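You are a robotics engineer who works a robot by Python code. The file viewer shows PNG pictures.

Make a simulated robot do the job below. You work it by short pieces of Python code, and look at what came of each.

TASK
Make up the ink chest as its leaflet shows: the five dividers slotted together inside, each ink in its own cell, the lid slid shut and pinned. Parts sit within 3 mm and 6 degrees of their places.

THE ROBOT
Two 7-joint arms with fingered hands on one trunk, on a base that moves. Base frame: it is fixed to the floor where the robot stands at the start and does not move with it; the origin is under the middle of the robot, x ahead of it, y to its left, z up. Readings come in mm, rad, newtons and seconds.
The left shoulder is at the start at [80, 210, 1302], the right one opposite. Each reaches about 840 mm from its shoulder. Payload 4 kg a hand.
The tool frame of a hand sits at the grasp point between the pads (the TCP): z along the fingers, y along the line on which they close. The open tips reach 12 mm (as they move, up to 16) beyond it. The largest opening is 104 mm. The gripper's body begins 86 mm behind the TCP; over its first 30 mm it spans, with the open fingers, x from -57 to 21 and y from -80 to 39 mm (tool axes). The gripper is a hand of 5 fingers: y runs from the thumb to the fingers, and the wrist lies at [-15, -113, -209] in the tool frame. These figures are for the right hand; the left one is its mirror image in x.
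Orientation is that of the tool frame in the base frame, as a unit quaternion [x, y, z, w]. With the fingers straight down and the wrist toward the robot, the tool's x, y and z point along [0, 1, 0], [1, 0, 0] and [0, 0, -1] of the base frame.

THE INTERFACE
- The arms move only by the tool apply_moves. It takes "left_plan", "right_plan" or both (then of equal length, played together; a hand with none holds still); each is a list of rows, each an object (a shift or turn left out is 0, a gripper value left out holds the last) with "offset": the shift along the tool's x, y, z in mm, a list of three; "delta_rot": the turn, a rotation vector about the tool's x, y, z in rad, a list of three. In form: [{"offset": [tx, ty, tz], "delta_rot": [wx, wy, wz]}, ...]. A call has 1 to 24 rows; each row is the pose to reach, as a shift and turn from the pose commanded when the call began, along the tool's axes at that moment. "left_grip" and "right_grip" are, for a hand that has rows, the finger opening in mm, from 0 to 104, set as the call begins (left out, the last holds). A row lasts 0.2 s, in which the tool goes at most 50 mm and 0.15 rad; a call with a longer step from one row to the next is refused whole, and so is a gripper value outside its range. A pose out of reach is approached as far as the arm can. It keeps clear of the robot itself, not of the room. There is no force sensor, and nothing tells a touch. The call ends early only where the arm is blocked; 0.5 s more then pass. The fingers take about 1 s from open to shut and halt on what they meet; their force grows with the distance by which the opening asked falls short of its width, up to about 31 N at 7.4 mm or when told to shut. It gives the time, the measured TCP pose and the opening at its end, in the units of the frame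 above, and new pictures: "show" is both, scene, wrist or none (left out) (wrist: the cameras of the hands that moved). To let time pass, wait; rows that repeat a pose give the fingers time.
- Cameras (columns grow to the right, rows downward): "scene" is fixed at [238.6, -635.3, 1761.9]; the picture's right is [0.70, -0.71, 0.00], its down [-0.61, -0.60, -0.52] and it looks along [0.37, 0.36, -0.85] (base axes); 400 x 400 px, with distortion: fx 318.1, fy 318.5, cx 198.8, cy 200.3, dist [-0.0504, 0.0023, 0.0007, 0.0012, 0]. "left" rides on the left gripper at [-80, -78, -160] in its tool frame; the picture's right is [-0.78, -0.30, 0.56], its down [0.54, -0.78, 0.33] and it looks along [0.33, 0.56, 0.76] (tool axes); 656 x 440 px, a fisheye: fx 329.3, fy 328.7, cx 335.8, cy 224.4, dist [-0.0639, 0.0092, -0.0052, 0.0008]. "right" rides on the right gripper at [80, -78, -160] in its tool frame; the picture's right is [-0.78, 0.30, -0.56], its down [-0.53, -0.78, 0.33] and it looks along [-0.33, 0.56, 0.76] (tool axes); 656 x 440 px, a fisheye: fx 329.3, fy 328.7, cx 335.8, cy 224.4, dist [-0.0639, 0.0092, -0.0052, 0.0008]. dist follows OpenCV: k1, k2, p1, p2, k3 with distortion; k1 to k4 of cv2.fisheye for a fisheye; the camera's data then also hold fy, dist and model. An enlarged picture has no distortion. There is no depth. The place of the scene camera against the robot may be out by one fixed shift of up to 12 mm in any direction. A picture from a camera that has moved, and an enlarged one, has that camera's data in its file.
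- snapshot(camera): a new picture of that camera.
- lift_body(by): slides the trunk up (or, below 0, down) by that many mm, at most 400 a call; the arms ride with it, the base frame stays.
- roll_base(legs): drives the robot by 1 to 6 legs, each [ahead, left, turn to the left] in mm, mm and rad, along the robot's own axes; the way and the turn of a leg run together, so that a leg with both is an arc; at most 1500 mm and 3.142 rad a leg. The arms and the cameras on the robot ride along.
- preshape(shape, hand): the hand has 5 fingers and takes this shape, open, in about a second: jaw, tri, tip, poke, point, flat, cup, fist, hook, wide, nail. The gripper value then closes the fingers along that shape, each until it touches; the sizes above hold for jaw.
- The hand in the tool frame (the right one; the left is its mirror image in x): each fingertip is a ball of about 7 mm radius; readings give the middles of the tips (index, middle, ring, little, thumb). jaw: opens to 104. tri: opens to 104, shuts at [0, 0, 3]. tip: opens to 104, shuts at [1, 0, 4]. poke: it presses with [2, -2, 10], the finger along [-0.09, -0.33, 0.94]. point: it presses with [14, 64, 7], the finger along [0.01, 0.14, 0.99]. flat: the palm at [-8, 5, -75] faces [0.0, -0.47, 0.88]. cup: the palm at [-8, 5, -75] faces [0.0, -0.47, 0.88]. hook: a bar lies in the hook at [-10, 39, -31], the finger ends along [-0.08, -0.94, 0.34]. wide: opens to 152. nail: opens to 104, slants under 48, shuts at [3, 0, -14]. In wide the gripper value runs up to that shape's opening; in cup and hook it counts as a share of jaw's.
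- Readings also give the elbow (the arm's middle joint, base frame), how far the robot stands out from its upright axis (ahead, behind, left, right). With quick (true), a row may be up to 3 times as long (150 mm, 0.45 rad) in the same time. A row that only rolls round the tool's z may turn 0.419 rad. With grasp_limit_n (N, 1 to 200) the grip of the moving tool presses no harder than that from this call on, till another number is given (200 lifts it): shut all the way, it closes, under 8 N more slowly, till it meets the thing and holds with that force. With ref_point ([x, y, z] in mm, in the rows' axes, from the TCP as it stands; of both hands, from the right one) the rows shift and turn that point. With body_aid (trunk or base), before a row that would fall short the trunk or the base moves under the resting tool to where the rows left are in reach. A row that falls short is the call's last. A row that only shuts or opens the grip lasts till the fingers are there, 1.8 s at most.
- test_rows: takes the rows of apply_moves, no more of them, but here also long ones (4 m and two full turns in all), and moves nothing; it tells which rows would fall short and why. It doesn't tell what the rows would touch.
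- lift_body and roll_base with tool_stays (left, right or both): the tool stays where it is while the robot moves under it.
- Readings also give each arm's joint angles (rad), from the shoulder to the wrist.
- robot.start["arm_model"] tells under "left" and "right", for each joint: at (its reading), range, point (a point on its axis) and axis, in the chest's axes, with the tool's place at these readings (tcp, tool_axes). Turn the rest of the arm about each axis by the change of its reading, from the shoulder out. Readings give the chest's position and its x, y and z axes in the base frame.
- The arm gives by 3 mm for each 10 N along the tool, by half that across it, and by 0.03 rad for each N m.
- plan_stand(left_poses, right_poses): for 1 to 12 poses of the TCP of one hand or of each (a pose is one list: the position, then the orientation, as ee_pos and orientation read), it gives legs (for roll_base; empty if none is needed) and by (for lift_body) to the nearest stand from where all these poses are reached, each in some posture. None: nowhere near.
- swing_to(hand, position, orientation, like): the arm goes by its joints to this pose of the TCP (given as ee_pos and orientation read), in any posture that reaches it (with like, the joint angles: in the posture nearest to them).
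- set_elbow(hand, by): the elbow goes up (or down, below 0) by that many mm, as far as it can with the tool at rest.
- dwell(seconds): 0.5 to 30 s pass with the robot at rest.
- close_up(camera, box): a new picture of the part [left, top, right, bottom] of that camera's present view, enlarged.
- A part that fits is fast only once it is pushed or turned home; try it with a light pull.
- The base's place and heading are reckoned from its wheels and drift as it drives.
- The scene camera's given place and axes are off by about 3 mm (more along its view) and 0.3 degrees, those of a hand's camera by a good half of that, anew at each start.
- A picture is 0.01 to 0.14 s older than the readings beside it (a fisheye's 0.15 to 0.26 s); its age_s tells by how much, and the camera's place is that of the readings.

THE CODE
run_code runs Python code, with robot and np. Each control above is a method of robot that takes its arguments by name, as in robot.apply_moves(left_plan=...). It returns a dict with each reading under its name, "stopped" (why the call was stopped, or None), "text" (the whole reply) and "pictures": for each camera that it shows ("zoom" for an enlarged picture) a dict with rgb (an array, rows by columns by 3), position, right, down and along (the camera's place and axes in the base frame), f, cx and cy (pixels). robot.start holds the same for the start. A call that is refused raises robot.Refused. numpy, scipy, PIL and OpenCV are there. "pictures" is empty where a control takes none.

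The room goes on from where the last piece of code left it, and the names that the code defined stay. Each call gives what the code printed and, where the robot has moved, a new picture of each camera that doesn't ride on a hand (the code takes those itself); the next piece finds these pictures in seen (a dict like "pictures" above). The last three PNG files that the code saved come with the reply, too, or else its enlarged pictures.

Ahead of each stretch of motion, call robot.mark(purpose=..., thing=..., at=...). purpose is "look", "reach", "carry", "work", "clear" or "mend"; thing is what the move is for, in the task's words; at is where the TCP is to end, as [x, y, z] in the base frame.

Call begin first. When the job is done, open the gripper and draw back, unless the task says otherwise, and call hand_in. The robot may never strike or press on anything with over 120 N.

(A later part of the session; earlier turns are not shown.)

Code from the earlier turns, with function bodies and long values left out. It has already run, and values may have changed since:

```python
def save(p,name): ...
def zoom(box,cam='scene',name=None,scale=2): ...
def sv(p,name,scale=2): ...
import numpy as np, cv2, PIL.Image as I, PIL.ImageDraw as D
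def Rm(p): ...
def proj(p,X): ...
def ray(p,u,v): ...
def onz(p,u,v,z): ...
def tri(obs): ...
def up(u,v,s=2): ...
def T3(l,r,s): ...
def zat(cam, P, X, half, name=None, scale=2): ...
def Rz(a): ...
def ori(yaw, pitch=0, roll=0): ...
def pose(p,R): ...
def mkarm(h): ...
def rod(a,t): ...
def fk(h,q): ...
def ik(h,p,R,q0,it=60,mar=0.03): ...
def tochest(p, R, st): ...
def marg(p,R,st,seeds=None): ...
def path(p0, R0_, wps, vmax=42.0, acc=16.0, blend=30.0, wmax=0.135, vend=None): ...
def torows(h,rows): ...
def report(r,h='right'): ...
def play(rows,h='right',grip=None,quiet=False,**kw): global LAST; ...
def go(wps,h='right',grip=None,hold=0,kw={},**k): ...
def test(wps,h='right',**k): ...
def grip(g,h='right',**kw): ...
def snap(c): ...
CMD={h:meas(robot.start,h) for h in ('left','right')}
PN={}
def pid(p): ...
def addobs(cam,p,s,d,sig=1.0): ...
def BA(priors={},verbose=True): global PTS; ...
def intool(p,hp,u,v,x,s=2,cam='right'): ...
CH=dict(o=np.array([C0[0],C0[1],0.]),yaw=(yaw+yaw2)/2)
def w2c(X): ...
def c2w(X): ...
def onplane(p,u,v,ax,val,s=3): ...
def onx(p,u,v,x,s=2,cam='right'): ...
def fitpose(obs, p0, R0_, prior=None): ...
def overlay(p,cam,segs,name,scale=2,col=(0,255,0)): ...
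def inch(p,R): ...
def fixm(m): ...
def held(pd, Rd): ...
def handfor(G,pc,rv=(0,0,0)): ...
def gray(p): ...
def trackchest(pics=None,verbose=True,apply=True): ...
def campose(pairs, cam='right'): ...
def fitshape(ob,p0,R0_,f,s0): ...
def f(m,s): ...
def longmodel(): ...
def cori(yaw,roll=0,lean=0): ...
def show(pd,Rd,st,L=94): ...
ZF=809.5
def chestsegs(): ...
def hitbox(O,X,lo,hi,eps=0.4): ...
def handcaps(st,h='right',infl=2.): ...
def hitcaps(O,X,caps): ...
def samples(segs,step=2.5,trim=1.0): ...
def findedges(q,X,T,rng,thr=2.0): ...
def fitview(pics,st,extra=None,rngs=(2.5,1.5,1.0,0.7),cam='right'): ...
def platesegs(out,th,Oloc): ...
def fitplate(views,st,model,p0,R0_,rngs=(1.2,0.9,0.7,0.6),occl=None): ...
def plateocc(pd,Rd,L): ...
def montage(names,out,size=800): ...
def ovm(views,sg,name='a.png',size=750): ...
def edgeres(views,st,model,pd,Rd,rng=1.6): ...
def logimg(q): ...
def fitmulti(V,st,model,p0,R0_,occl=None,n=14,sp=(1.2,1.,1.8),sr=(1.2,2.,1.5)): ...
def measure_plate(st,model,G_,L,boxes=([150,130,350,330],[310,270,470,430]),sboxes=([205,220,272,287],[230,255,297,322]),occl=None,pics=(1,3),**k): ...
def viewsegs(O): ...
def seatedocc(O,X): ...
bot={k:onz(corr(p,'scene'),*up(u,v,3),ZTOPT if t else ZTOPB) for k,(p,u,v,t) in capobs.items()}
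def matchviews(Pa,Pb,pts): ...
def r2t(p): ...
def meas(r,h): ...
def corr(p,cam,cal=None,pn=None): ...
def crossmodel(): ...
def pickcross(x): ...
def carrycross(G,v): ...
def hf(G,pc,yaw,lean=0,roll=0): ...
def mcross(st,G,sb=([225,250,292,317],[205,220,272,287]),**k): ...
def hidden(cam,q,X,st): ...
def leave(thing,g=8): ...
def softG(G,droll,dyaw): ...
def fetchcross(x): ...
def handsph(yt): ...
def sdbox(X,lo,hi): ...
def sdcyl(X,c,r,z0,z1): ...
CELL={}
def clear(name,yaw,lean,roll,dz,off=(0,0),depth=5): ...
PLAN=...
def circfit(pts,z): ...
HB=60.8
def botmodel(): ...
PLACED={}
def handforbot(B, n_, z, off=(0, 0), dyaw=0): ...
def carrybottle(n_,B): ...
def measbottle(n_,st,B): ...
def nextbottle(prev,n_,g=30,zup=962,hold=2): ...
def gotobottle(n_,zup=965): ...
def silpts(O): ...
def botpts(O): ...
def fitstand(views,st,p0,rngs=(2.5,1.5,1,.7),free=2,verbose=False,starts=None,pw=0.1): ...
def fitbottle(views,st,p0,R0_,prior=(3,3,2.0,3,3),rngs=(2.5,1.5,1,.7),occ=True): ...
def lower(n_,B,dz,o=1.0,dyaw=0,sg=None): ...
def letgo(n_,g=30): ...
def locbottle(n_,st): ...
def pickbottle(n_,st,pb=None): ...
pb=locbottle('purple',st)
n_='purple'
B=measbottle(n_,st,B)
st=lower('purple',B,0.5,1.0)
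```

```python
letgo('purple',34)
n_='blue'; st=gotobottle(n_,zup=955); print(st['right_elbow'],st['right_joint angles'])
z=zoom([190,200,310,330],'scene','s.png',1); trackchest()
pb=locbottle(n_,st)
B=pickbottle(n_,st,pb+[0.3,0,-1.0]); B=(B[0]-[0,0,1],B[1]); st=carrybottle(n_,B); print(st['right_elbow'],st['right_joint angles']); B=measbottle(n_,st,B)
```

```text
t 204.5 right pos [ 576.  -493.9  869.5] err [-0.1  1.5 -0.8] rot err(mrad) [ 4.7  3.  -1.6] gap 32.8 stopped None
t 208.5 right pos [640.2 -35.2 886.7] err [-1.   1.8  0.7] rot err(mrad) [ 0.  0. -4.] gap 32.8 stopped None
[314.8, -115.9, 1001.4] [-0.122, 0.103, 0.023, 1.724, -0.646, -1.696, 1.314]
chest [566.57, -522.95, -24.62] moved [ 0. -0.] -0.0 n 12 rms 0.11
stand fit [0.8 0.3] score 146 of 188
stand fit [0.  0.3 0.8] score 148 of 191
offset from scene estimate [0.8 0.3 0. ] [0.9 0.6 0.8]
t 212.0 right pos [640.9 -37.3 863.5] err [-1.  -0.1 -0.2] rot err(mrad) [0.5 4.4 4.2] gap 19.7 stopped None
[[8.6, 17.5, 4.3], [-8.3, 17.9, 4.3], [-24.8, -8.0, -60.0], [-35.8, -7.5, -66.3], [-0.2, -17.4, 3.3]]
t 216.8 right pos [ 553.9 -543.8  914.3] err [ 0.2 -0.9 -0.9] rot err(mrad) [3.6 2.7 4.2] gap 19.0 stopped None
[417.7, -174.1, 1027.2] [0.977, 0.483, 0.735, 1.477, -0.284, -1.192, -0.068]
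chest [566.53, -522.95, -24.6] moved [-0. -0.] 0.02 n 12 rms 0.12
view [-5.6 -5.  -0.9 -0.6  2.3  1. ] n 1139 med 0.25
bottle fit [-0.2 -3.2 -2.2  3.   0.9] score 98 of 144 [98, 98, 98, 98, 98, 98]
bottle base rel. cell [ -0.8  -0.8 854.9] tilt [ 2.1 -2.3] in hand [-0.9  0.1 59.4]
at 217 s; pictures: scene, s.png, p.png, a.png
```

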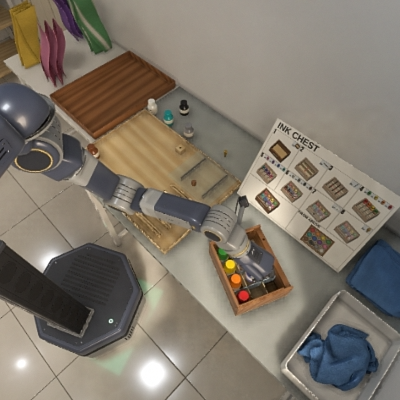

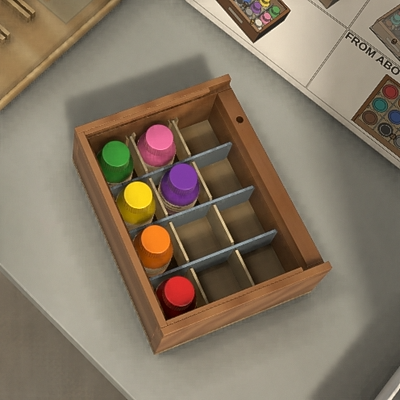

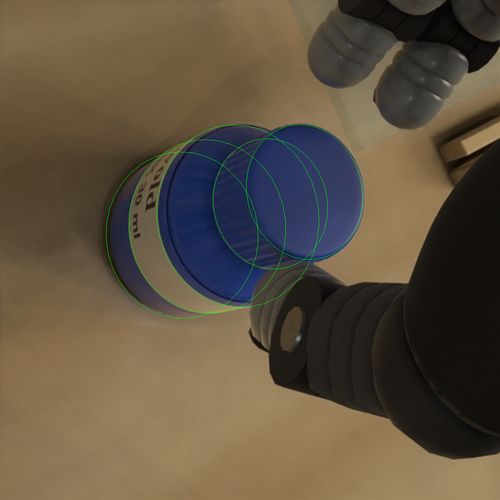

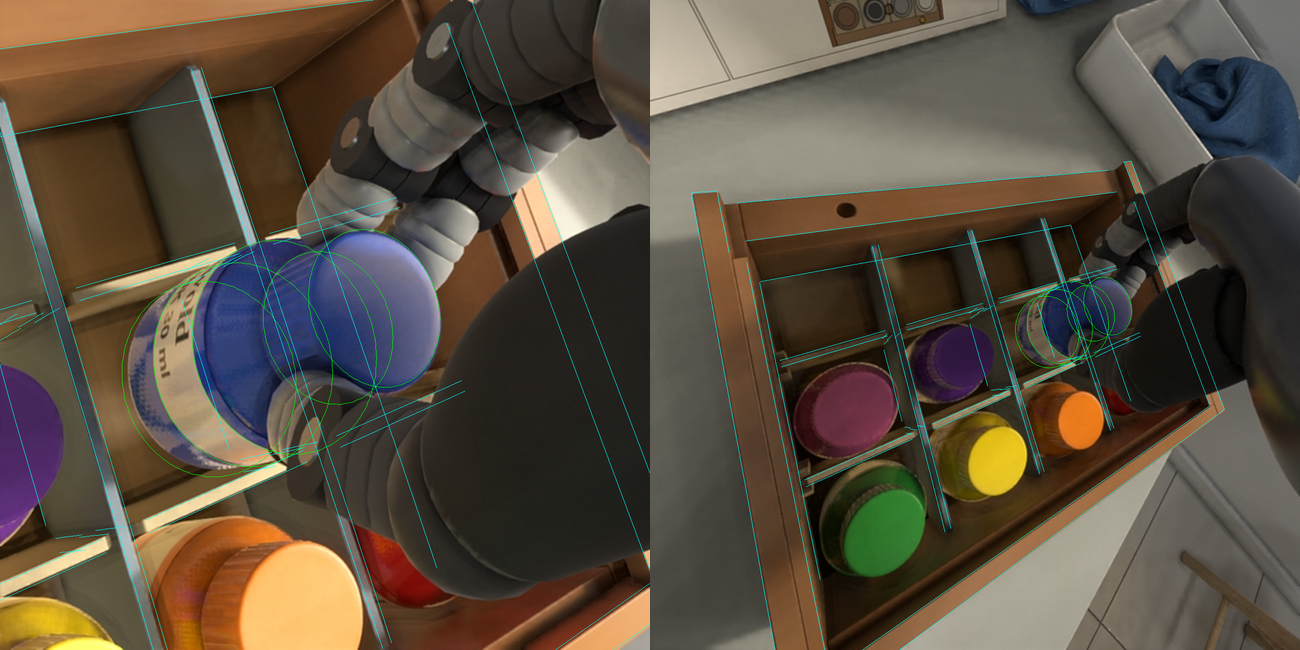

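```python
def setdown(n_,B,dz,o=1.0,g=32,**k):
    tp0=np.array(st['right_fingertips']); s_=lower(n_,B,dz,o,**k); o0=CH['o'].copy(); trackchest()
    z=zoom([235,195,405,365],'right'); I.fromarray(z['rgb']).resize((400,400)).save('r.png')
    e=meas(s_,'right')[0]-CMD['right'][0]; dt=np.abs(np.array(s_['right_fingertips'])-tp0)[[0,1,4]].max()
    if s_['stopped'] or e[2]>2.5 or dt>3.5 or np.linalg.norm(CH['o']-o0)>0.7: raise RuntimeError('check: %s %s'%(e,dt))
    letgo(n_,g)
setdown('blue',B,0.5,g=34)
n_='teal'; st=gotobottle(n_,zup=955); print(st['right_elbow'],st['right_joint angles'])
z=zoom([190,200,310,330],'scene','s.png',1); trackchest()
pb=locbottle(n_,st)
```

```text
t 218.7 right pos [ 554.  -538.9  868.8] err [ 0.2  0.5 -1.4] rot err(mrad) [1.7 0.8 6.2] gap 19.0 stopped None
tips [[9.0, 16.3, 4.5], [-8.3, 17.9, 4.3], [-24.8, -4.9, -65.6], [-36.7, -4.7, -70.9], [-0.2, -17.4, 3.3]]
chest [566.57, -522.96, -24.62] moved [ 0. -0.] -0.01 n 11 rms 0.13
t 220.2 right pos [ 553.6 -539.   868.4] err [-0.2  0.4 -1.8] rot err(mrad) [ 2.1 -1.2  4.3] gap 32.7 stopped None
t 225.3 right pos [831.5 122.5 887.5] err [-0.8  4.1  1.5] rot err(mrad) [ 1.5  1.4 -1.8] gap 32.5 stopped None
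[451.1, -25.9, 1055.7] [-0.084, 0.688, 0.061, 0.958, -0.417, -1.108, 0.661]
chest [566.58, -522.95, -24.62] moved [0. 0.] -0.01 n 12 rms 0.11
stand fit [3.1 3.4] score 139 of 180
stand fit [ 0.5 -0.6 -1.6] score 164 of 197
offset from scene estimate [3.1 3.4 0. ] [ 3.6  2.8 -1.6]
at 225 s; pictures: scene, r.png, s.png, p.png
```

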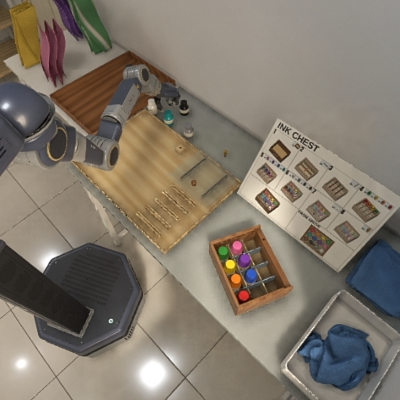

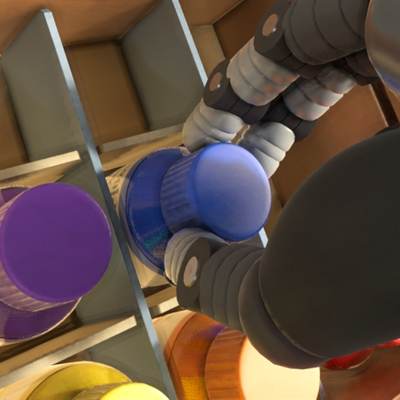

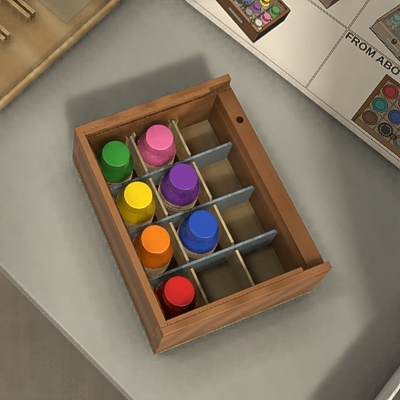

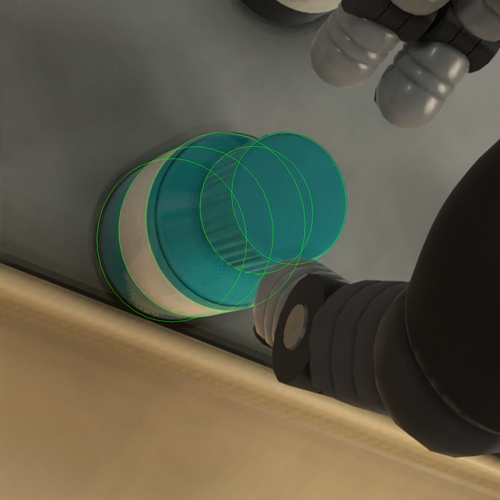

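```python
n_='teal'; B=pickbottle(n_,st,pb+[0.7,0,-0.5]); st=carrybottle(n_,B); print(st['right_elbow'],st['right_joint angles']); B=measbottle(n_,st,B)
print([round(clear(n_,PLAN[n_][0],0,0,dz,np.array(PLAN[n_][1])*1.0,depth=5.5),1) for dz in (8,4,2,0)])
```

```text
t 228.5 right pos [833.6 120.1 861.2] err [-0.2  2.3  0. ] rot err(mrad) [ 1.5  1.4 -1.8] gap 19.1 stopped None
[[9.4, 17.9, 3.6], [-8.0, 17.4, 3.9], [-24.7, -6.9, -56.9], [-35.9, -7.9, -63.9], [-1.3, -17.5, 3.4]]
t 235.2 right pos [ 535.7 -581.1  916. ] err [ 0.1  0.9 -0.2] rot err(mrad) [ 1.3 -1.5 -1.4] gap 17.1 stopped None
[419.4, -287.0, 1075.7] [1.492, 0.785, 0.618, 0.997, 0.215, -1.552, -1.379]
chest [566.55, -522.91, -24.64] moved [-0.  0.] -0.02 n 7 rms 0.13
view [ -4.  -13.    1.4  -2.5   2.1   1.8] n 1011 med 0.22
bottle fit [ 4.7  1.4 -7.8 -1.6  1.3] score 77 of 133 [77, 77, 77, 74, 69, 68]
bottle base rel. cell [  3.3   6.8 849.2] tilt [0.5 1.9] in hand [-0.7  4.2 66.8]
[np.float64(3.4), np.float64(1.9), np.float64(1.0), np.float64(0.3)]
at 235 s; pictures: scene, a.png
```

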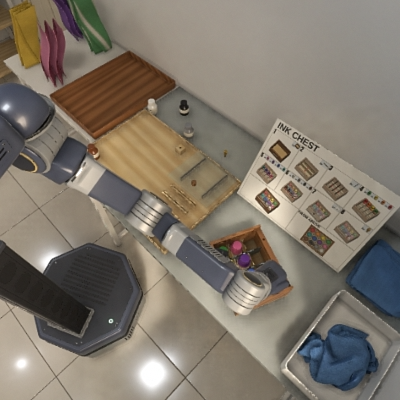

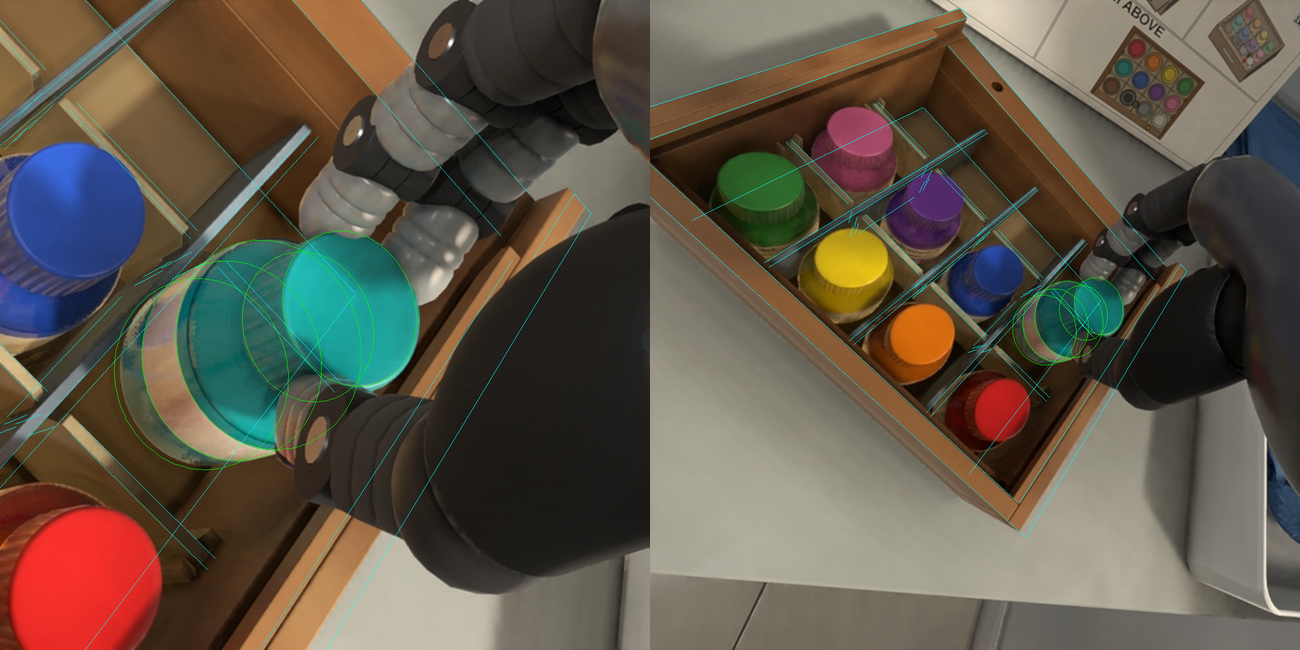

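```python
print(st['right_fingertips'])
p,R=CMD['right']; pb=p+R.apply(B[0]); Rb=R*B[1]
ZR=[zoom([235,195,405,365],'right'),zoom([110,90,450,430],'right')]
ex=lambda O,X: hitcaps(O,X,[(pb+[0,0,12],pb+[0,0,45],24)]+[(c2w(np.r_[c_,825]),c2w(np.r_[c_,857]),22) for c_ in PLACED.values()])
import io,contextlib,re
def bestview(ZR,st,ex,nst=6):
    out=[]; rs=np.random.RandomState(0)
    for i in range(nst):
        PN[pid(ZR[0])]=np.array([-4,-3,0,0,1.5,1.0])+rs.randn(6)*[4,4,3,1.5,1.5,1.5]*(i>0)
        f_=io.StringIO()
        with contextlib.redirect_stdout(f_): fitview(ZR,st,ex,rngs=(3,2,1.5,1,.7))
        m=re.search(r'n (\d+) med ([\d.]+)',f_.getvalue()); out.append((int(m.group(1)),float(m.group(2)),PN[pid(ZR[0])].copy()))
    out.sort(key=lambda o:-o[0]/(o[1]+0.3)); 
    for o in out[:4]: print(o)
    PN[pid(ZR[0])]=out[0][2]
bestview(ZR,st,ex,10)
pb,Rb=fitbottle([('right',ZR[0])],st,pb,Rb,prior=(3,3,4,3,3))
print('bottle base rel. cell',w2c(pb)-np.r_[CELL[n_],0],'tilt',Rz(-CH['yaw']).apply(Rb.apply([0,0,1]))[:2]*57.3,'in hand',R.inv().apply(pb-p))
ovm([('right',ZR[0]),('right',ZR[1])],[pb+Rb.apply(m) for m in botmodel()]+[(c2w(s_),(0,255,255)) for s_ in viewsegs(ZR[0]['position'])],'a.png',650)
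```

```text
[[9.3, 16.5, 5.4], [-8.9, 16.0, 4.1], [-24.5, -5.1, -65.2], [-36.9, -6.3, -71.6], [-1.9, -17.1, 3.1]]
(1097, 0.16, array([-0.1,  1.3,  3.1,  3. ,  2.1,  0.5]))
(1091, 0.16, array([0. , 1.3, 3.3, 3. , 2. , 0.5]))
(1089, 0.16, array([0.1, 1.1, 3.4, 2.9, 2. , 0.5]))
(1086, 0.16, array([-0.2,  1.4,  3.1,  3. ,  2.1,  0.5]))
bottle fit [-0.5 -2.6  0.8  0.7  0.7] score 104 of 136 [104, 99, 99, 99, 99, 99]
bottle base rel. cell [  3.    4.6 850.1] tilt [1.4 1.6] in hand [-1.7  3.4 66.1]
at 235 s; pictures: a.png
```

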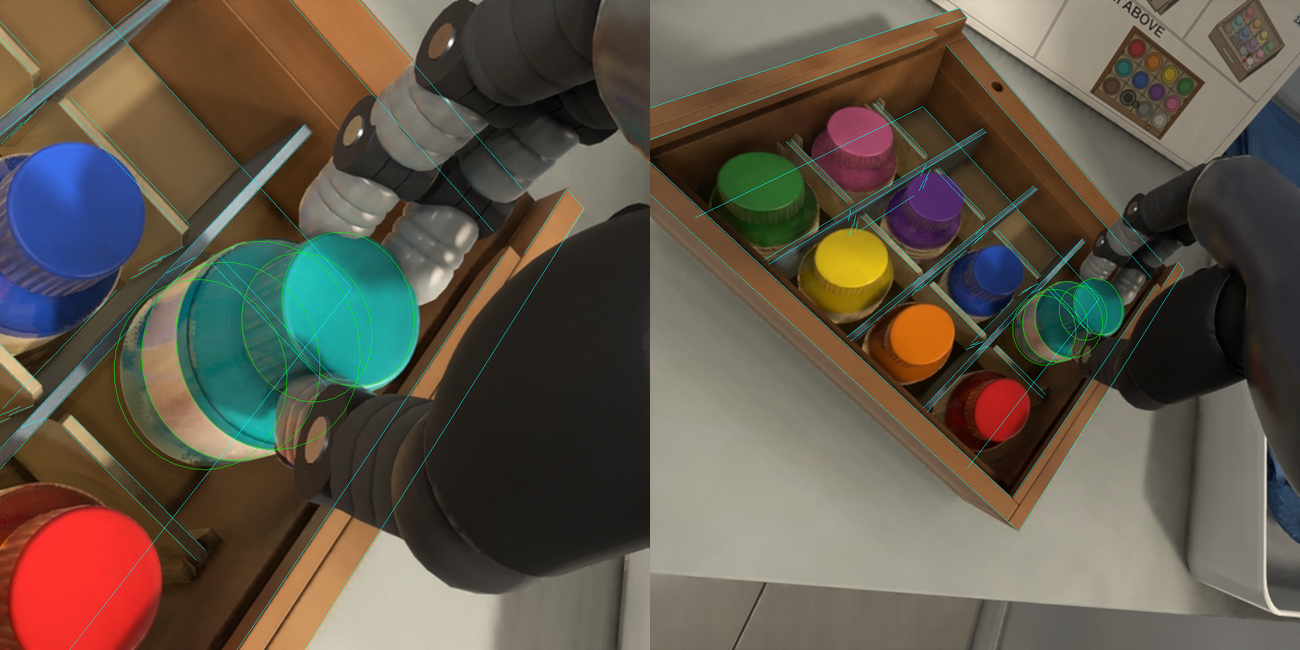

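```python
B=(R.inv().apply(pb-p),R.inv()*Rb); sg_=np.array([0,1.])
w=[handforbot(B,n_,852,sg_*0.2),handforbot(B,n_,842,sg_*0.2),handforbot(B,n_,ZF+0.5,sg_*0.8)]
st=go(w,vmax=9,acc=5,blend=[1.0,3],vend=3); print(st['right_fingertips'])
z=zoom([235,195,405,365],'right','r.png',1); trackchest()
```

```text
t 237.0 right pos [ 531.5 -583.2  875.2] err [ 2.5  2.  -0.8] rot err(mrad) [ 4.8  3.3 -1. ] gap 17.0 stopped None
[[9.1, 18.2, 5.1], [-8.9, 16.0, 4.1], [-24.5, -5.1, -65.2], [-36.9, -6.3, -71.6], [-1.1, -17.9, 3.2]]
chest [566.53, -522.97, -24.62] moved [ 0.  -0.1] 0.02 n 6 rms 0.13
at 237 s; pictures: scene, r.png
```

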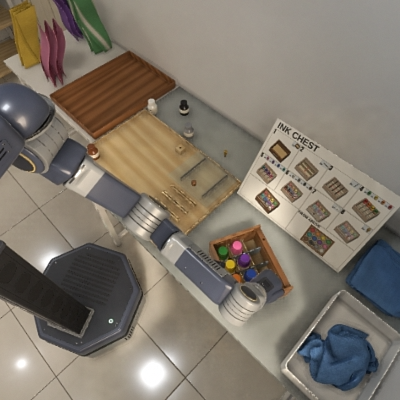

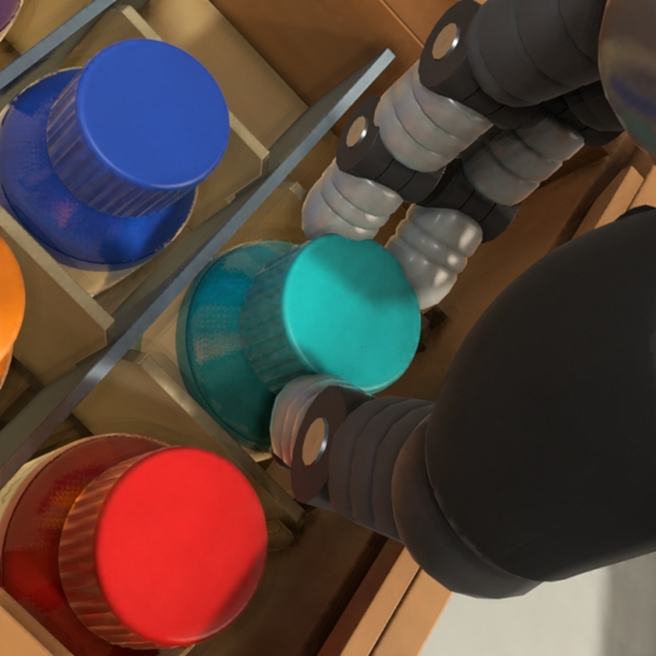

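```python
letgo('teal',31)
n_='white'; st=gotobottle(n_,zup=955); print(st['right_elbow'],st['right_joint angles'])
z=zoom([190,200,310,330],'scene','s.png',1); trackchest()
pb=locbottle(n_,st)
for nm in ('white','grey','black','brown'):
    sg_=np.array(PLAN[nm][1],float)
    print(nm,[round(clear(nm,PLAN[nm][0],0,0,dz,sg_*1.0,depth=7),1) for dz in (24,20,16,12,8,4,0)])
```

```text
t 238.5 right pos [ 530.1 -583.   876.1] err [1.1 2.2 0.1] rot err(mrad) [ 4.8  3.3 -1. ] gap 32.7 stopped None
t 245.3 right pos [830.3 215.6 886.9] err [1.5 0.1 0.9] rot err(mrad) [2.8 0.4 3.6] gap 32.6 stopped None
[473.9, -3.7, 1080.1] [-0.131, 0.82, -0.017, 0.738, -0.234, -0.951, 0.424]
chest [566.58, -522.95, -24.62] moved [0. 0.] -0.01 n 12 rms 0.11
stand fit [-1.2  4. ] score 91 of 188
stand fit [ 2.8 -0.8 -5.4] score 99 of 194
offset from scene estimate [-1.2  4.   0. ] [ 1.7  3.2 -5.4]
white [np.float64(6.2), np.float64(2.2), np.float64(-1.8), np.float64(-5.8), np.float64(-8.5), np.float64(-10.2), np.float64(-12.4)]
grey [np.float64(12.6), np.float64(9.9), np.float64(7.1), np.float64(5.0), np.float64(3.5), np.float64(2.0), np.float64(0.6)]
black [np.float64(12.6), np.float64(9.9), np.float64(7.2), np.float64(5.1), np.float64(3.6), np.float64(2.1), np.float64(0.7)]
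brown [np.float64(2.7), np.float64(2.2), np.float64(-1.8), np.float64(-5.8), np.float64(-8.5), np.float64(-10.2), np.float64(-12.4)]
at 245 s; pictures: scene, s.png, p.png
```

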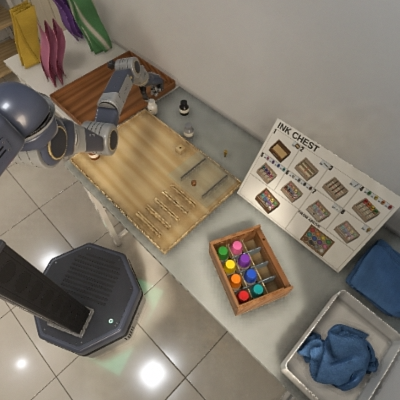

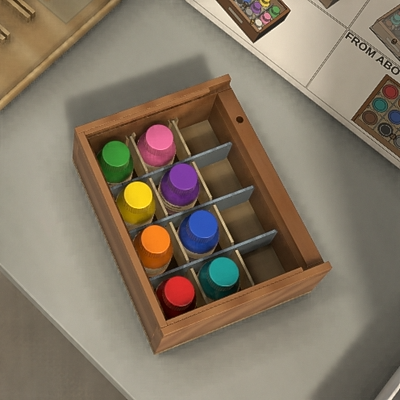

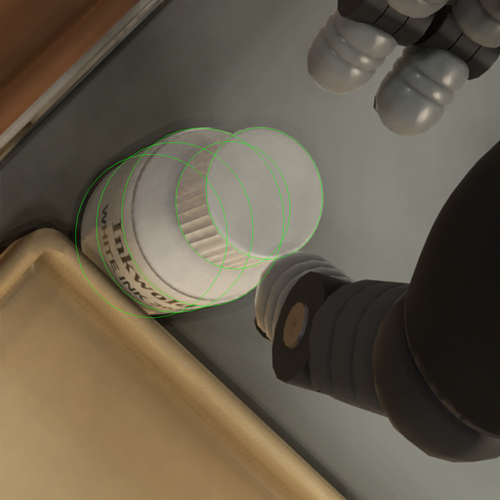

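```python
b=bot['white']; p0=b-[0,0,HB]; Zg=zoom([230,230,370,370],'right'); Zs=zoom([135,90,170,125])
ps_=fitstand([('scene',Zs)],st,p0,verbose=True,starts=[(0,0),(2,2),(-2,-2),(2,-2),(-2,2)])
for dzz in (0,-2,-4):
    pw_=fitstand([('right',Zg)],st,p0+[0,3,dzz],verbose=True,starts=[(a_,b_) for a_ in (-2,0,2,4) for b_ in (-2,0,2,4)]); print(dzz,pw_-p0)
pj=fitstand([('right',Zg),('scene',Zs)],st,p0+[1.5,3.5,-2.5],free=3,verbose=True,starts=[(0,0),(1,1),(-1,-1),(1,-1),(-1,1)]); print(pj-p0)
ovm([('right',Zg),('scene',Zs)],[pj+m for m in botmodel()],'p.png',650)
```

```text
[(131, array([0.1, 0.4])), (131, array([0.1, 0.4])), (130, array([0.1, 0.4])), (130, array([0.1, 0.4])), (130, array([0.1, 0.4]))]
stand fit [0.1 0.4] score 131 of 214
[(96, array([-1.2,  1. ])), (91, array([-1.1,  1.2])), (89, array([-1.1,  1.3])), (89, array([-1. ,  1.3])), (89, array([2. , 0.1]))]
stand fit [-1.2  1. ] score 96 of 194
0 [-1.2  4.   0. ]
[(98, array([0., 1.])), (98, array([0., 1.])), (98, array([-0.2,  0.7])), (97, array([0., 1.])), (97, array([0. , 1.1]))]
stand fit [0. 1.] score 98 of 194
-2 [ 0.  4. -2.]
[(109, array([1.1, 0.6])), (109, array([1. , 0.6])), (109, array([1. , 0.6])), (109, array([1. , 0.6])), (108, array([1. , 0.6]))]
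stand fit [1.1 0.6] score 109 of 195
-4 [ 1.1  3.6 -4. ]
[(206, array([ 0.4, -0.3, -0.4])), (205, array([ 0.4, -0.3, -0.6])), (205, array([ 0.4, -0.4, -0.4])), (204, array([ 0.4, -0.3, -0.6])), (204, array([ 0.4, -0.4, -0.4]))]
stand fit [ 0.4 -0.3 -0.4] score 206 of 408
[ 1.9  3.2 -2.9]
at 245 s; pictures: p.png
```

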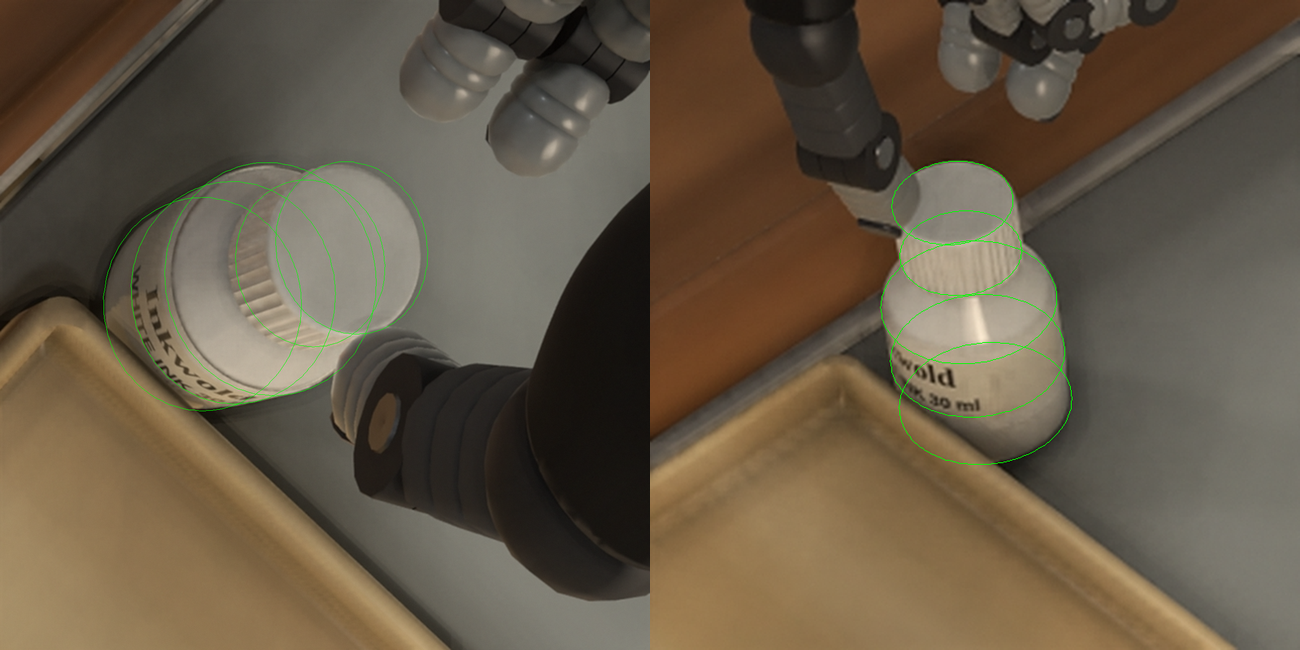

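```python
def measbottle(n_,st,B):
    p,R=CMD['right']; pb=p+R.apply(B[0]); Rb=R*B[1]
    ZR=[zoom([235,195,405,365],'right'),zoom([110,90,450,430],'right')]; trackchest()
    ex=lambda O,X: hitcaps(O,X,[(pb+[0,0,12],pb+[0,0,45],24)]+[(c2w(np.r_[c_,825]),c2w(np.r_[c_,857]),22) for c_ in PLACED.values()])
    bestview(ZR,st,ex,8)
    pb,Rb=fitbottle([('right',ZR[0])],st,pb,Rb,prior=(3,3,3,3,3))
    print('bottle base rel. cell',w2c(pb)-np.r_[CELL[n_],0],'tilt',Rz(-CH['yaw']).apply(Rb.apply([0,0,1]))[:2]*57.3,'in hand',R.inv().apply(pb-p),st['right_fingertips'])
    ovm([('right',ZR[0]),('right',ZR[1])],[pb+Rb.apply(m) for m in botmodel()]+[(c2w(s_),(0,255,255)) for s_ in viewsegs(ZR[0]['position'])],'a.png',650)
    return (R.inv().apply(pb-p),R.inv()*Rb)
def carrybottle(n_,B,zh=859):
    p0,R0_=CMD['right']; sg_=np.array(PLAN[n_][1],float)
    if n_ in ('white','brown'): sg_[0]=-1
    robot.mark(purpose='carry',thing=n_+' ink',at=handforbot(B,n_,ZF)[0].tolist())
    e=handforbot(B,n_,zh,sg_*5.0)
    w=[([p0[0],p0[1],968],R0_),([e[0][0],e[0][1],968],e[1]),e]
    t=test(w,blend=[35,14]).split('\n')[0]
    if 'every row' not in t: print(t); raise RuntimeError('reach')
    return go(w,blend=[35,14],acc=12,vend=4)
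n_='white'; B=pickbottle(n_,st,p0+[1.3,3.6,-4]); B=(B[0]-[0,0,1],B[1]); st=carrybottle(n_,B); print(st['right_elbow'],st['right_joint angles']); B=measbottle(n_,st,B)
```

```text
t 248.0 right pos [828.4 218.9 859.3] err [-0.2  0.   1.6] rot err(mrad) [ 3.2 -2.4  3.6] gap 22.3 stopped None
[[9.7, 14.8, 3.5], [-8.9, 16.2, 4.2], [-25.4, -7.6, -56.3], [-35.7, -9.4, -61.9], [-0.4, -21.2, 3.7]]
t 254.6 right pos [ 632.4 -478.1  915. ] err [ 2.2  0.2 -2.2] rot err(mrad) [1.  2.7 0.7] gap 19.4 stopped None
[415.5, -163.4, 1026.4] [0.934, 0.452, 0.618, 1.487, -0.003, -1.264, -0.429]
chest [566.56, -522.89, -24.6] moved [-0.  0.] 0.02 n 8 rms 0.09
(642, 0.13, array([ 0.4, -3.4,  3.7,  1.5,  2.1,  2.5]))
(647, 0.14, array([-0. , -3.8,  3.6,  1.4,  2.3,  2.5]))
(645, 0.14, array([ 0. , -3.7,  3.7,  1.4,  2.2,  2.5]))
(644, 0.14, array([ 0.5, -3.3,  3.7,  1.5,  2.1,  2.5]))
bottle fit [-0.8 -0.4 -0.3 -4.1 -1.1] score 92 of 139 [92, 92, 92, 92, 92, 86]
bottle base rel. cell [ -2.8  -8.9 858.8] tilt [-2.8  3.3] in hand [-3.2  3.8 58.4] [[8.5, 14.5, 4.0], [-10.0, 16.0, 4.2], [-24.6, -4.0, -65.6], [-36.8, -4.7, -69.7], [0.1, -18.7, 2.2]]
at 255 s; pictures: scene, a.png
```

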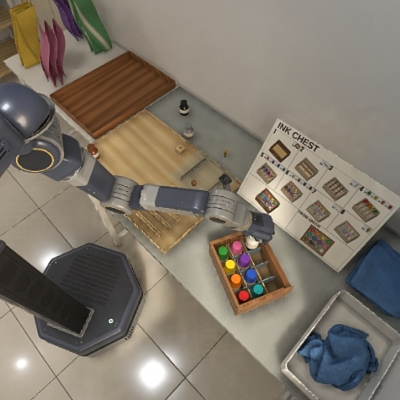

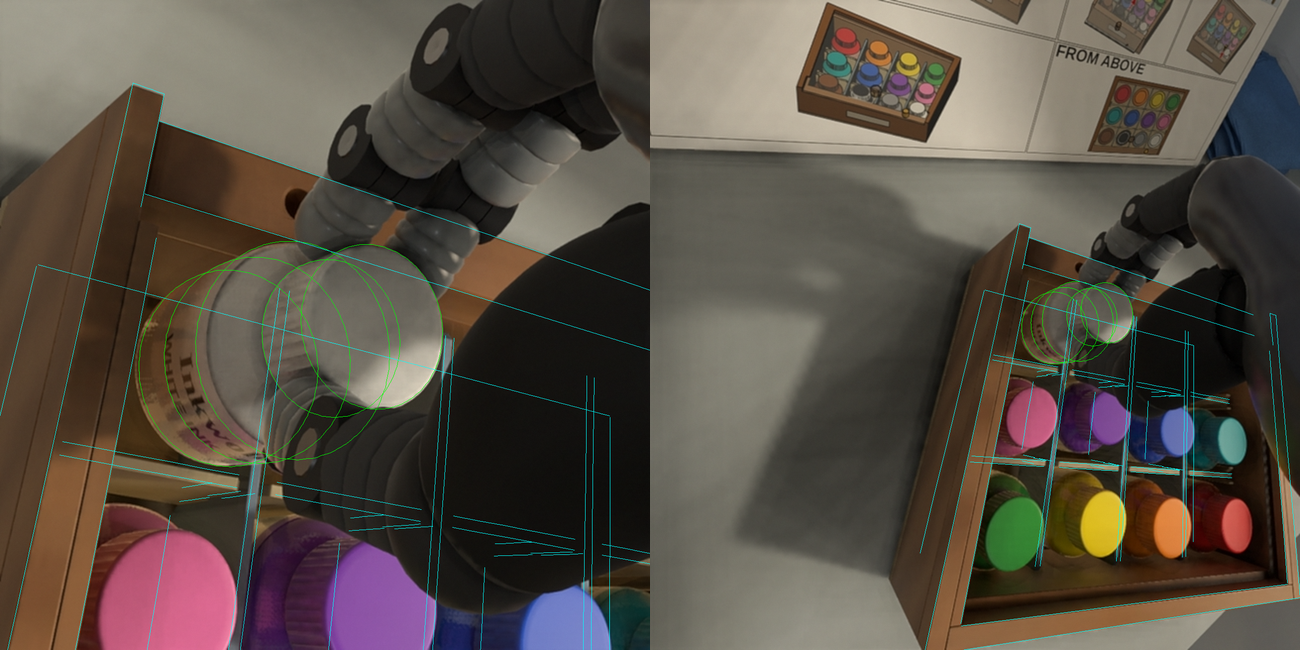

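```python
st=go([handforbot(B,n_,853.5,(0,-0.8))],vmax=7,acc=5,vend=3); B=measbottle(n_,st,B)
```

```text
t 255.7 right pos [ 637.8 -474.   910.9] err [ 0.5  2.3 -1.2] rot err(mrad) [ 2.4  4.3 -0.6] gap 19.4 stopped None
chest [566.58, -522.9, -24.61] moved [ 0. -0.] -0.01 n 8 rms 0.08
(580, 0.14, array([ 1. , -1. ,  3.3, -0.4,  0.8,  1.7]))
(569, 0.14, array([ 0.2, -2.7,  4.1, -0.7,  0.9,  1.6]))
(565, 0.14, array([ 0.5, -2.2,  3.9, -0.6,  0.8,  1.6]))
(563, 0.14, array([ 1.1, -0.4,  3.2, -0.2,  0.7,  1.7]))
bottle fit [-0.4  1.   0.8 -7.6 -1.1] score 56 of 97 [56, 56, 56, 56, 56, 56]
bottle base rel. cell [  3.1  -6.2 854.7] tilt [-4.1  6.4] in hand [-7.6  8.2 56.6] [[8.5, 14.5, 4.0], [-10.0, 16.0, 4.2], [-24.6, -4.0, -65.6], [-36.8, -4.7, -69.7], [0.1, -18.7, 2.2]]
at 256 s; pictures: scene, a.png
```

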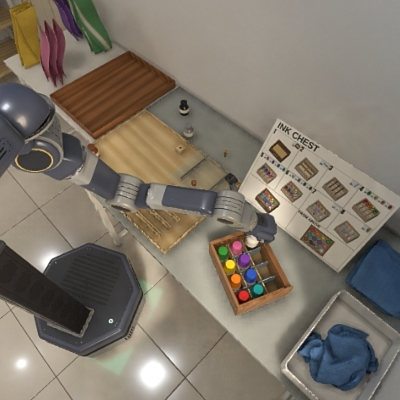

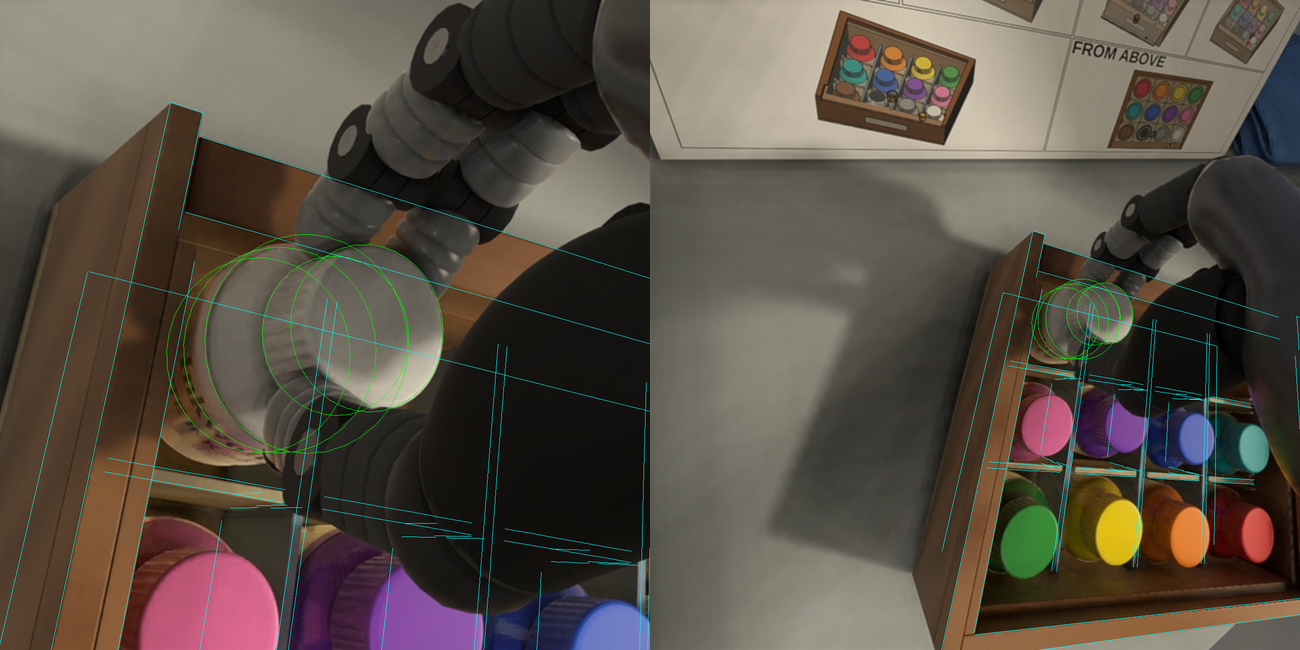

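```python
p,R=CMD['right']; pbx=p+R.apply(B[0]); Rbx=R*B[1]; top=pbx+Rbx.apply([0,0,60.5]); pu=top-[0,0,60.5]
Z1=zoom([255,235,365,345],'right')
a=np.linspace(0,2*np.pi,73); ring=lambda r,h:np.c_[r*np.cos(a),r*np.sin(a),h+0*a]
print(w2c(pu)-np.r_[CELL[n_],0])
ovm([('right',Z1)],[pu+m for m in botmodel()]+[(pu+ring(19.4,35.6),(255,0,255))]+[(c2w(s_),(0,255,255)) for s_ in viewsegs(Z1['position'])],'a.png',1000)
```

```text
[ -1.2   0.6 854.2]
at 256 s; pictures: a.png
```

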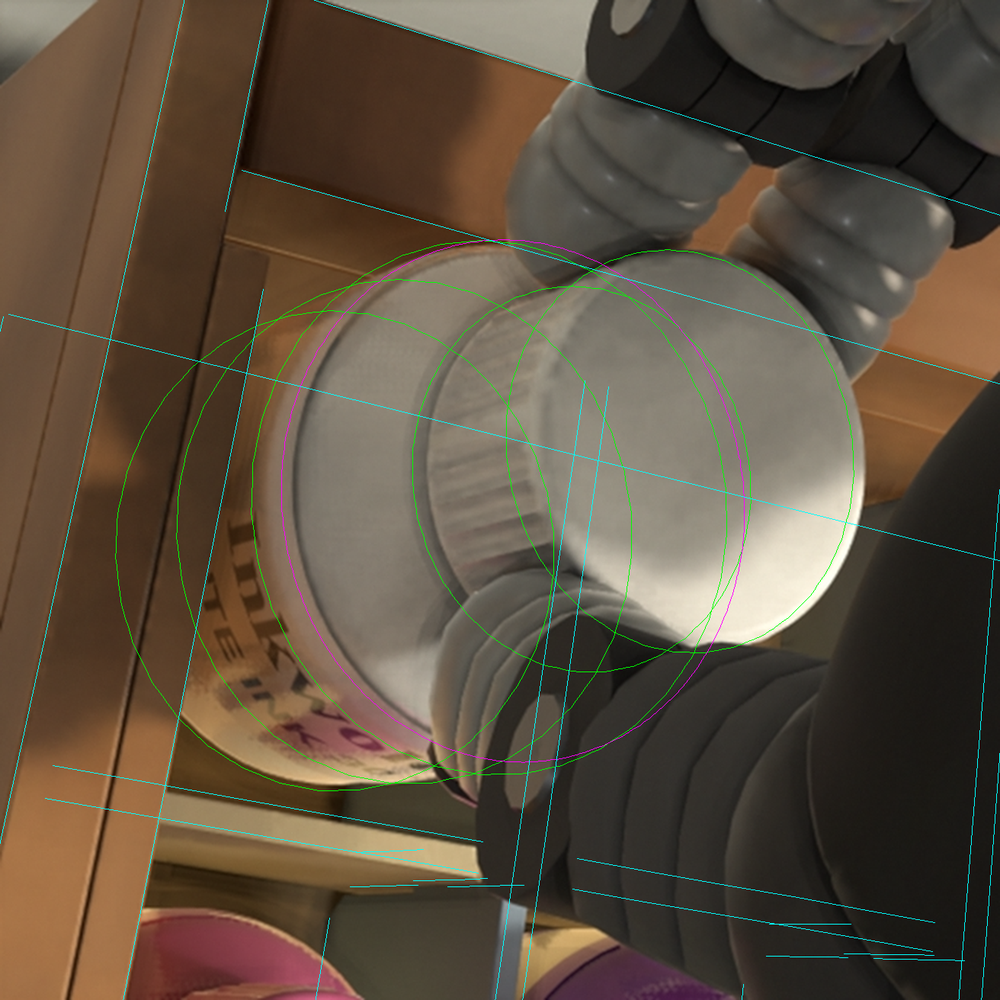

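```python
p,R=CMD['right']; du=Rz(CH['yaw']).apply([0.6,-0.3,0])
st=go([(p+du+[0,0,-6],R),(p+du+[0,0,-25.5],R)],vmax=7,acc=5,blend=[2],vend=3); print(st['right_fingertips'])
z=zoom([235,195,405,365],'right','r.png',1); trackchest()
```

```text
t 257.1 right pos [ 639.6 -474.9  884.3] err [ 1.9  1.9 -2.3] rot err(mrad) [ 2.4  4.3 -0.6] gap 19.0 stopped None
[[7.6, 14.4, 3.4], [-7.9, 16.7, 4.8], [-24.6, -4.0, -65.6], [-36.8, -4.7, -69.7], [-1.5, -18.3, 2.1]]
chest [566.57, -522.89, -24.6] moved [-0.  0.] 0.01 n 8 rms 0.08
at 257 s; pictures: scene, r.png
```

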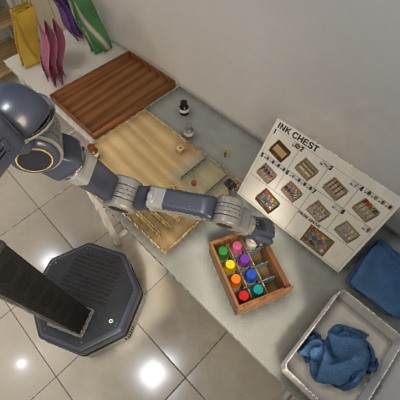

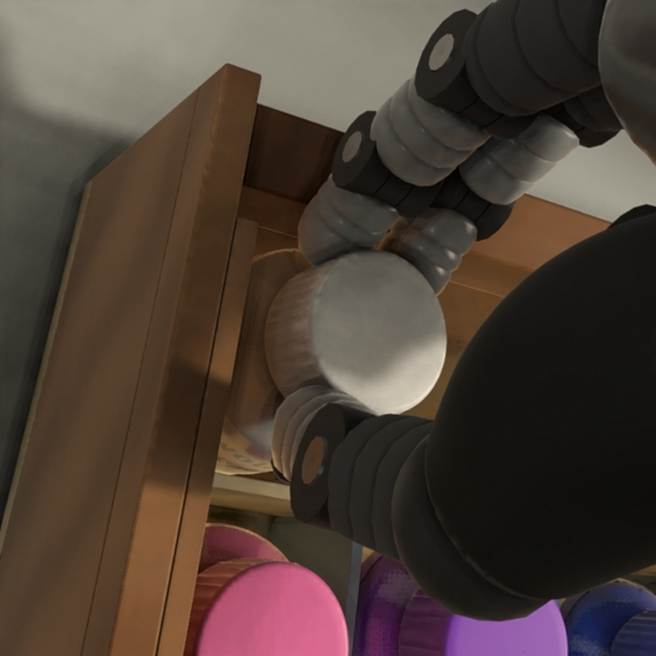

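```python
letgo('white',31)
n_='grey'; st=gotobottle(n_,zup=950); print(st['right_elbow'],st['right_joint angles'])
z=zoom([190,200,310,330],'scene','s.png',2); trackchest()
def locjoint(n_,st):
    b=bot[n_]; p0=b-[0,0,HB]; Zg=zoom([230,230,370,370],'right'); uv=proj(corr(seen['scene'],'scene'),b-[0,0,30]).ravel(); Zs=zoom([uv[0]-17,uv[1]-17,uv[0]+17,uv[1]+17])
    pw_=fitstand([('right',Zg)],st,p0+[1.5,1.5,-1.5],verbose=True); print('wrist',pw_-p0)
    pj=fitstand([('right',Zg),('scene',Zs)],st,0.5*(pw_+p0+[1,1,-1.5]),free=3,starts=[(0,0),(1,1),(-1,-1),(1,-1),(-1,1)]); print('joint',pj-p0)
    ovm([('right',Zg),('scene',Zs)],[pj+m for m in botmodel()]+[(pw_+m,(255,0,255)) for m in botmodel()],'p.png',650)
    return p0,pw_,pj
p0,pw_,pj=locjoint(n_,st)
```

```text
t 258.4 right pos [ 639.3 -474.   887.2] err [1.6 2.8 0.6] rot err(mrad) [-0.3  0.8 -0.7] gap 33.2 stopped None
t 262.9 right pos [838.4   9.5 886.5] err [-1.5  0.4  0.5] rot err(mrad) [ 2.6 -1.1  3.1] gap 32.0 stopped None
[466.1, -27.8, 1062.5] [-0.035, 0.724, 0.169, 0.902, -0.705, -1.358, 1.199]
chest [566.61, -522.97, -24.63] moved [ 0.1 -0. ] -0.03 n 12 rms 0.12
[(146, array([1.5, 0.7])), (146, array([1.5, 0.7])), (145, array([1.5, 0.7])), (145, array([1.5, 0.7])), (145, array([1.5, 0.7]))]
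stand fit [1.5 0.7] score 146 of 194
wrist [ 3.   2.2 -1.5]
stand fit [ 0.5  0.4 -1. ] score 231 of 414
joint [ 2.5  2.1 -2.5]
at 263 s; pictures: scene, s.png, p.png
```

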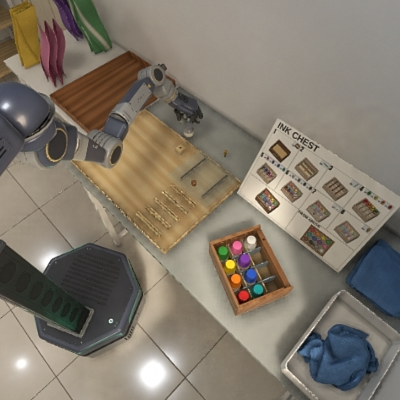

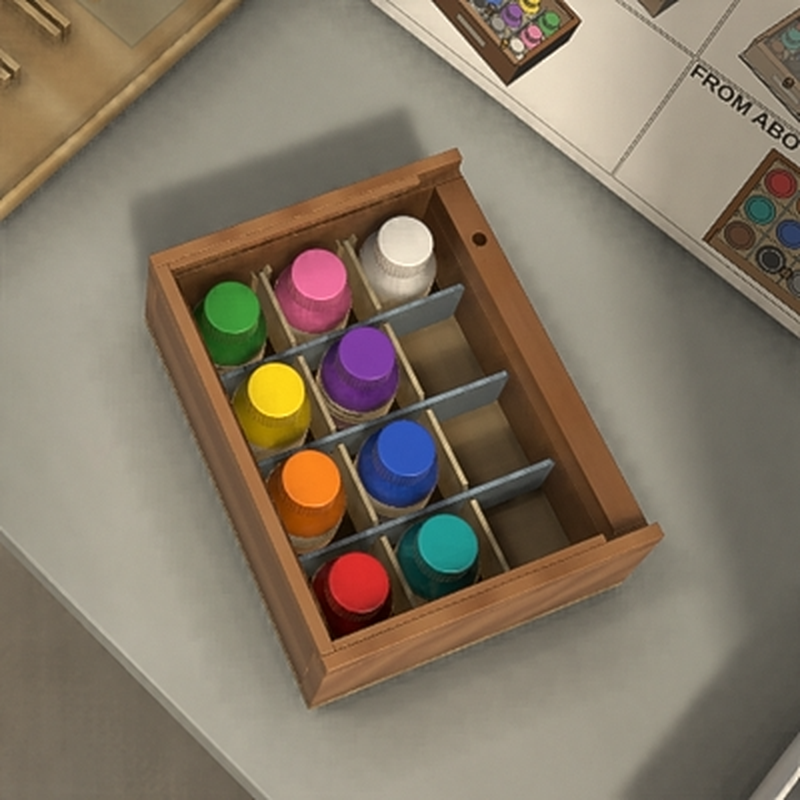

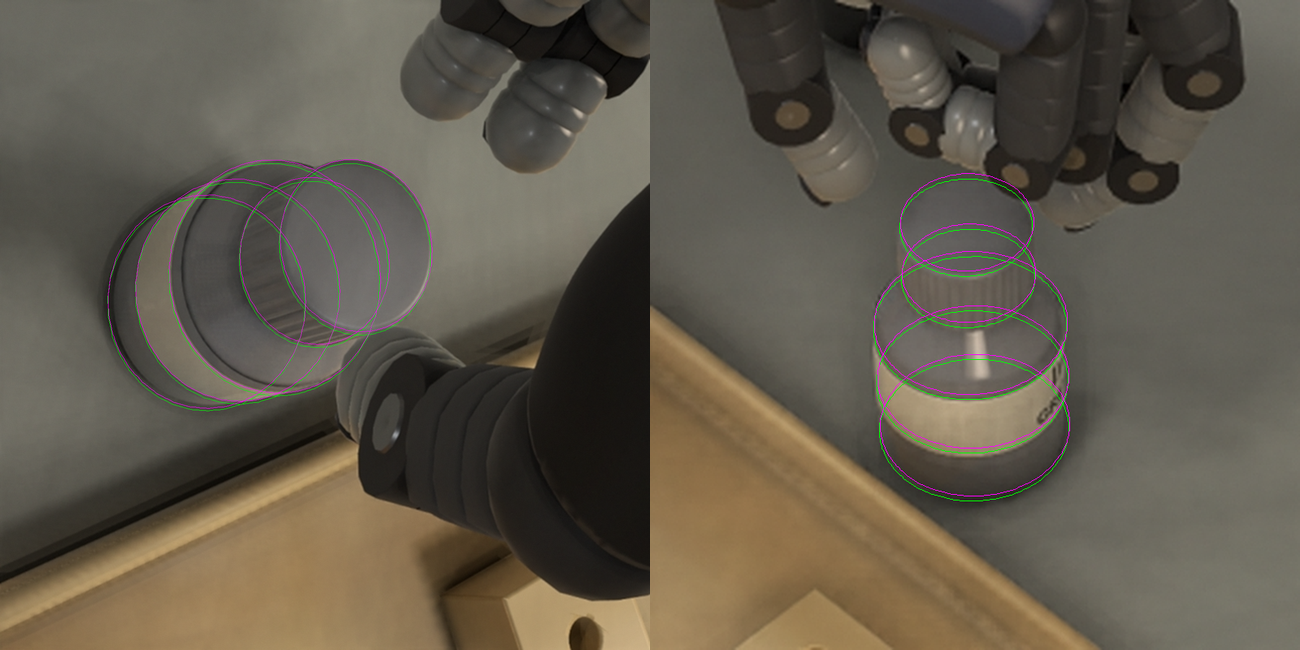

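```python
n_='grey'; B=pickbottle(n_,st,0.5*(pj+pw_)+[-0.3,-0.3,-1.3]); B=(B[0]-[0,0,1],B[1]); st=carrybottle(n_,B); print(st['right_elbow'],st['right_joint angles']); B=measbottle(n_,st,B)
```

```text
t 265.9 right pos [842.3  12.8 859.3] err [-0.2  1.4  0.9] rot err(mrad) [1.8 0.8 3.1] gap 20.5 stopped None
[[9.0, 14.8, 4.6], [-8.2, 15.2, 4.1], [-24.7, -7.5, -59.2], [-35.9, -8.2, -65.7], [0.0, -20.2, 2.8]]
t 270.6 right pos [ 613.9 -517.4  917.4] err [ 0.4 -0.1  0.2] rot err(mrad) [2.6 1.1 1.2] gap 20.6 stopped None
[494.9, -194.5, 1084.5] [0.887, 0.812, 0.572, 0.944, -1.044, -1.583, 1.436]
chest [566.62, -522.94, -24.63] moved [-0.  0.] 0.0 n 8 rms 0.08
(802, 0.14, array([-4.5, -2.7, -0. ,  0.3,  0.5,  1.7]))
(810, 0.15, array([-4.6, -2.8, -0.1,  0.3,  0.5,  1.7]))
(802, 0.15, array([-4.8, -2.9, -0. ,  0.3,  0.6,  1.7]))
(796, 0.15, array([-4.9, -2.9,  0. ,  0.3,  0.6,  1.7]))
bottle fit [-0.8  0.5 -2.5 -0.  -1.1] score 89 of 130 [89, 89, 89, 89, 89, 89]
bottle base rel. cell [ -5.    0.5 856.5] tilt [-1.  -0.4] in hand [-0.2  0.3 60.7] [[9.0, 14.8, 4.6], [-9.2, 15.4, 4.5], [-24.9, -5.3, -65.1], [-37.6, -6.6, -71.2], [0.0, -20.2, 2.8]]
at 271 s; pictures: scene, a.png
```

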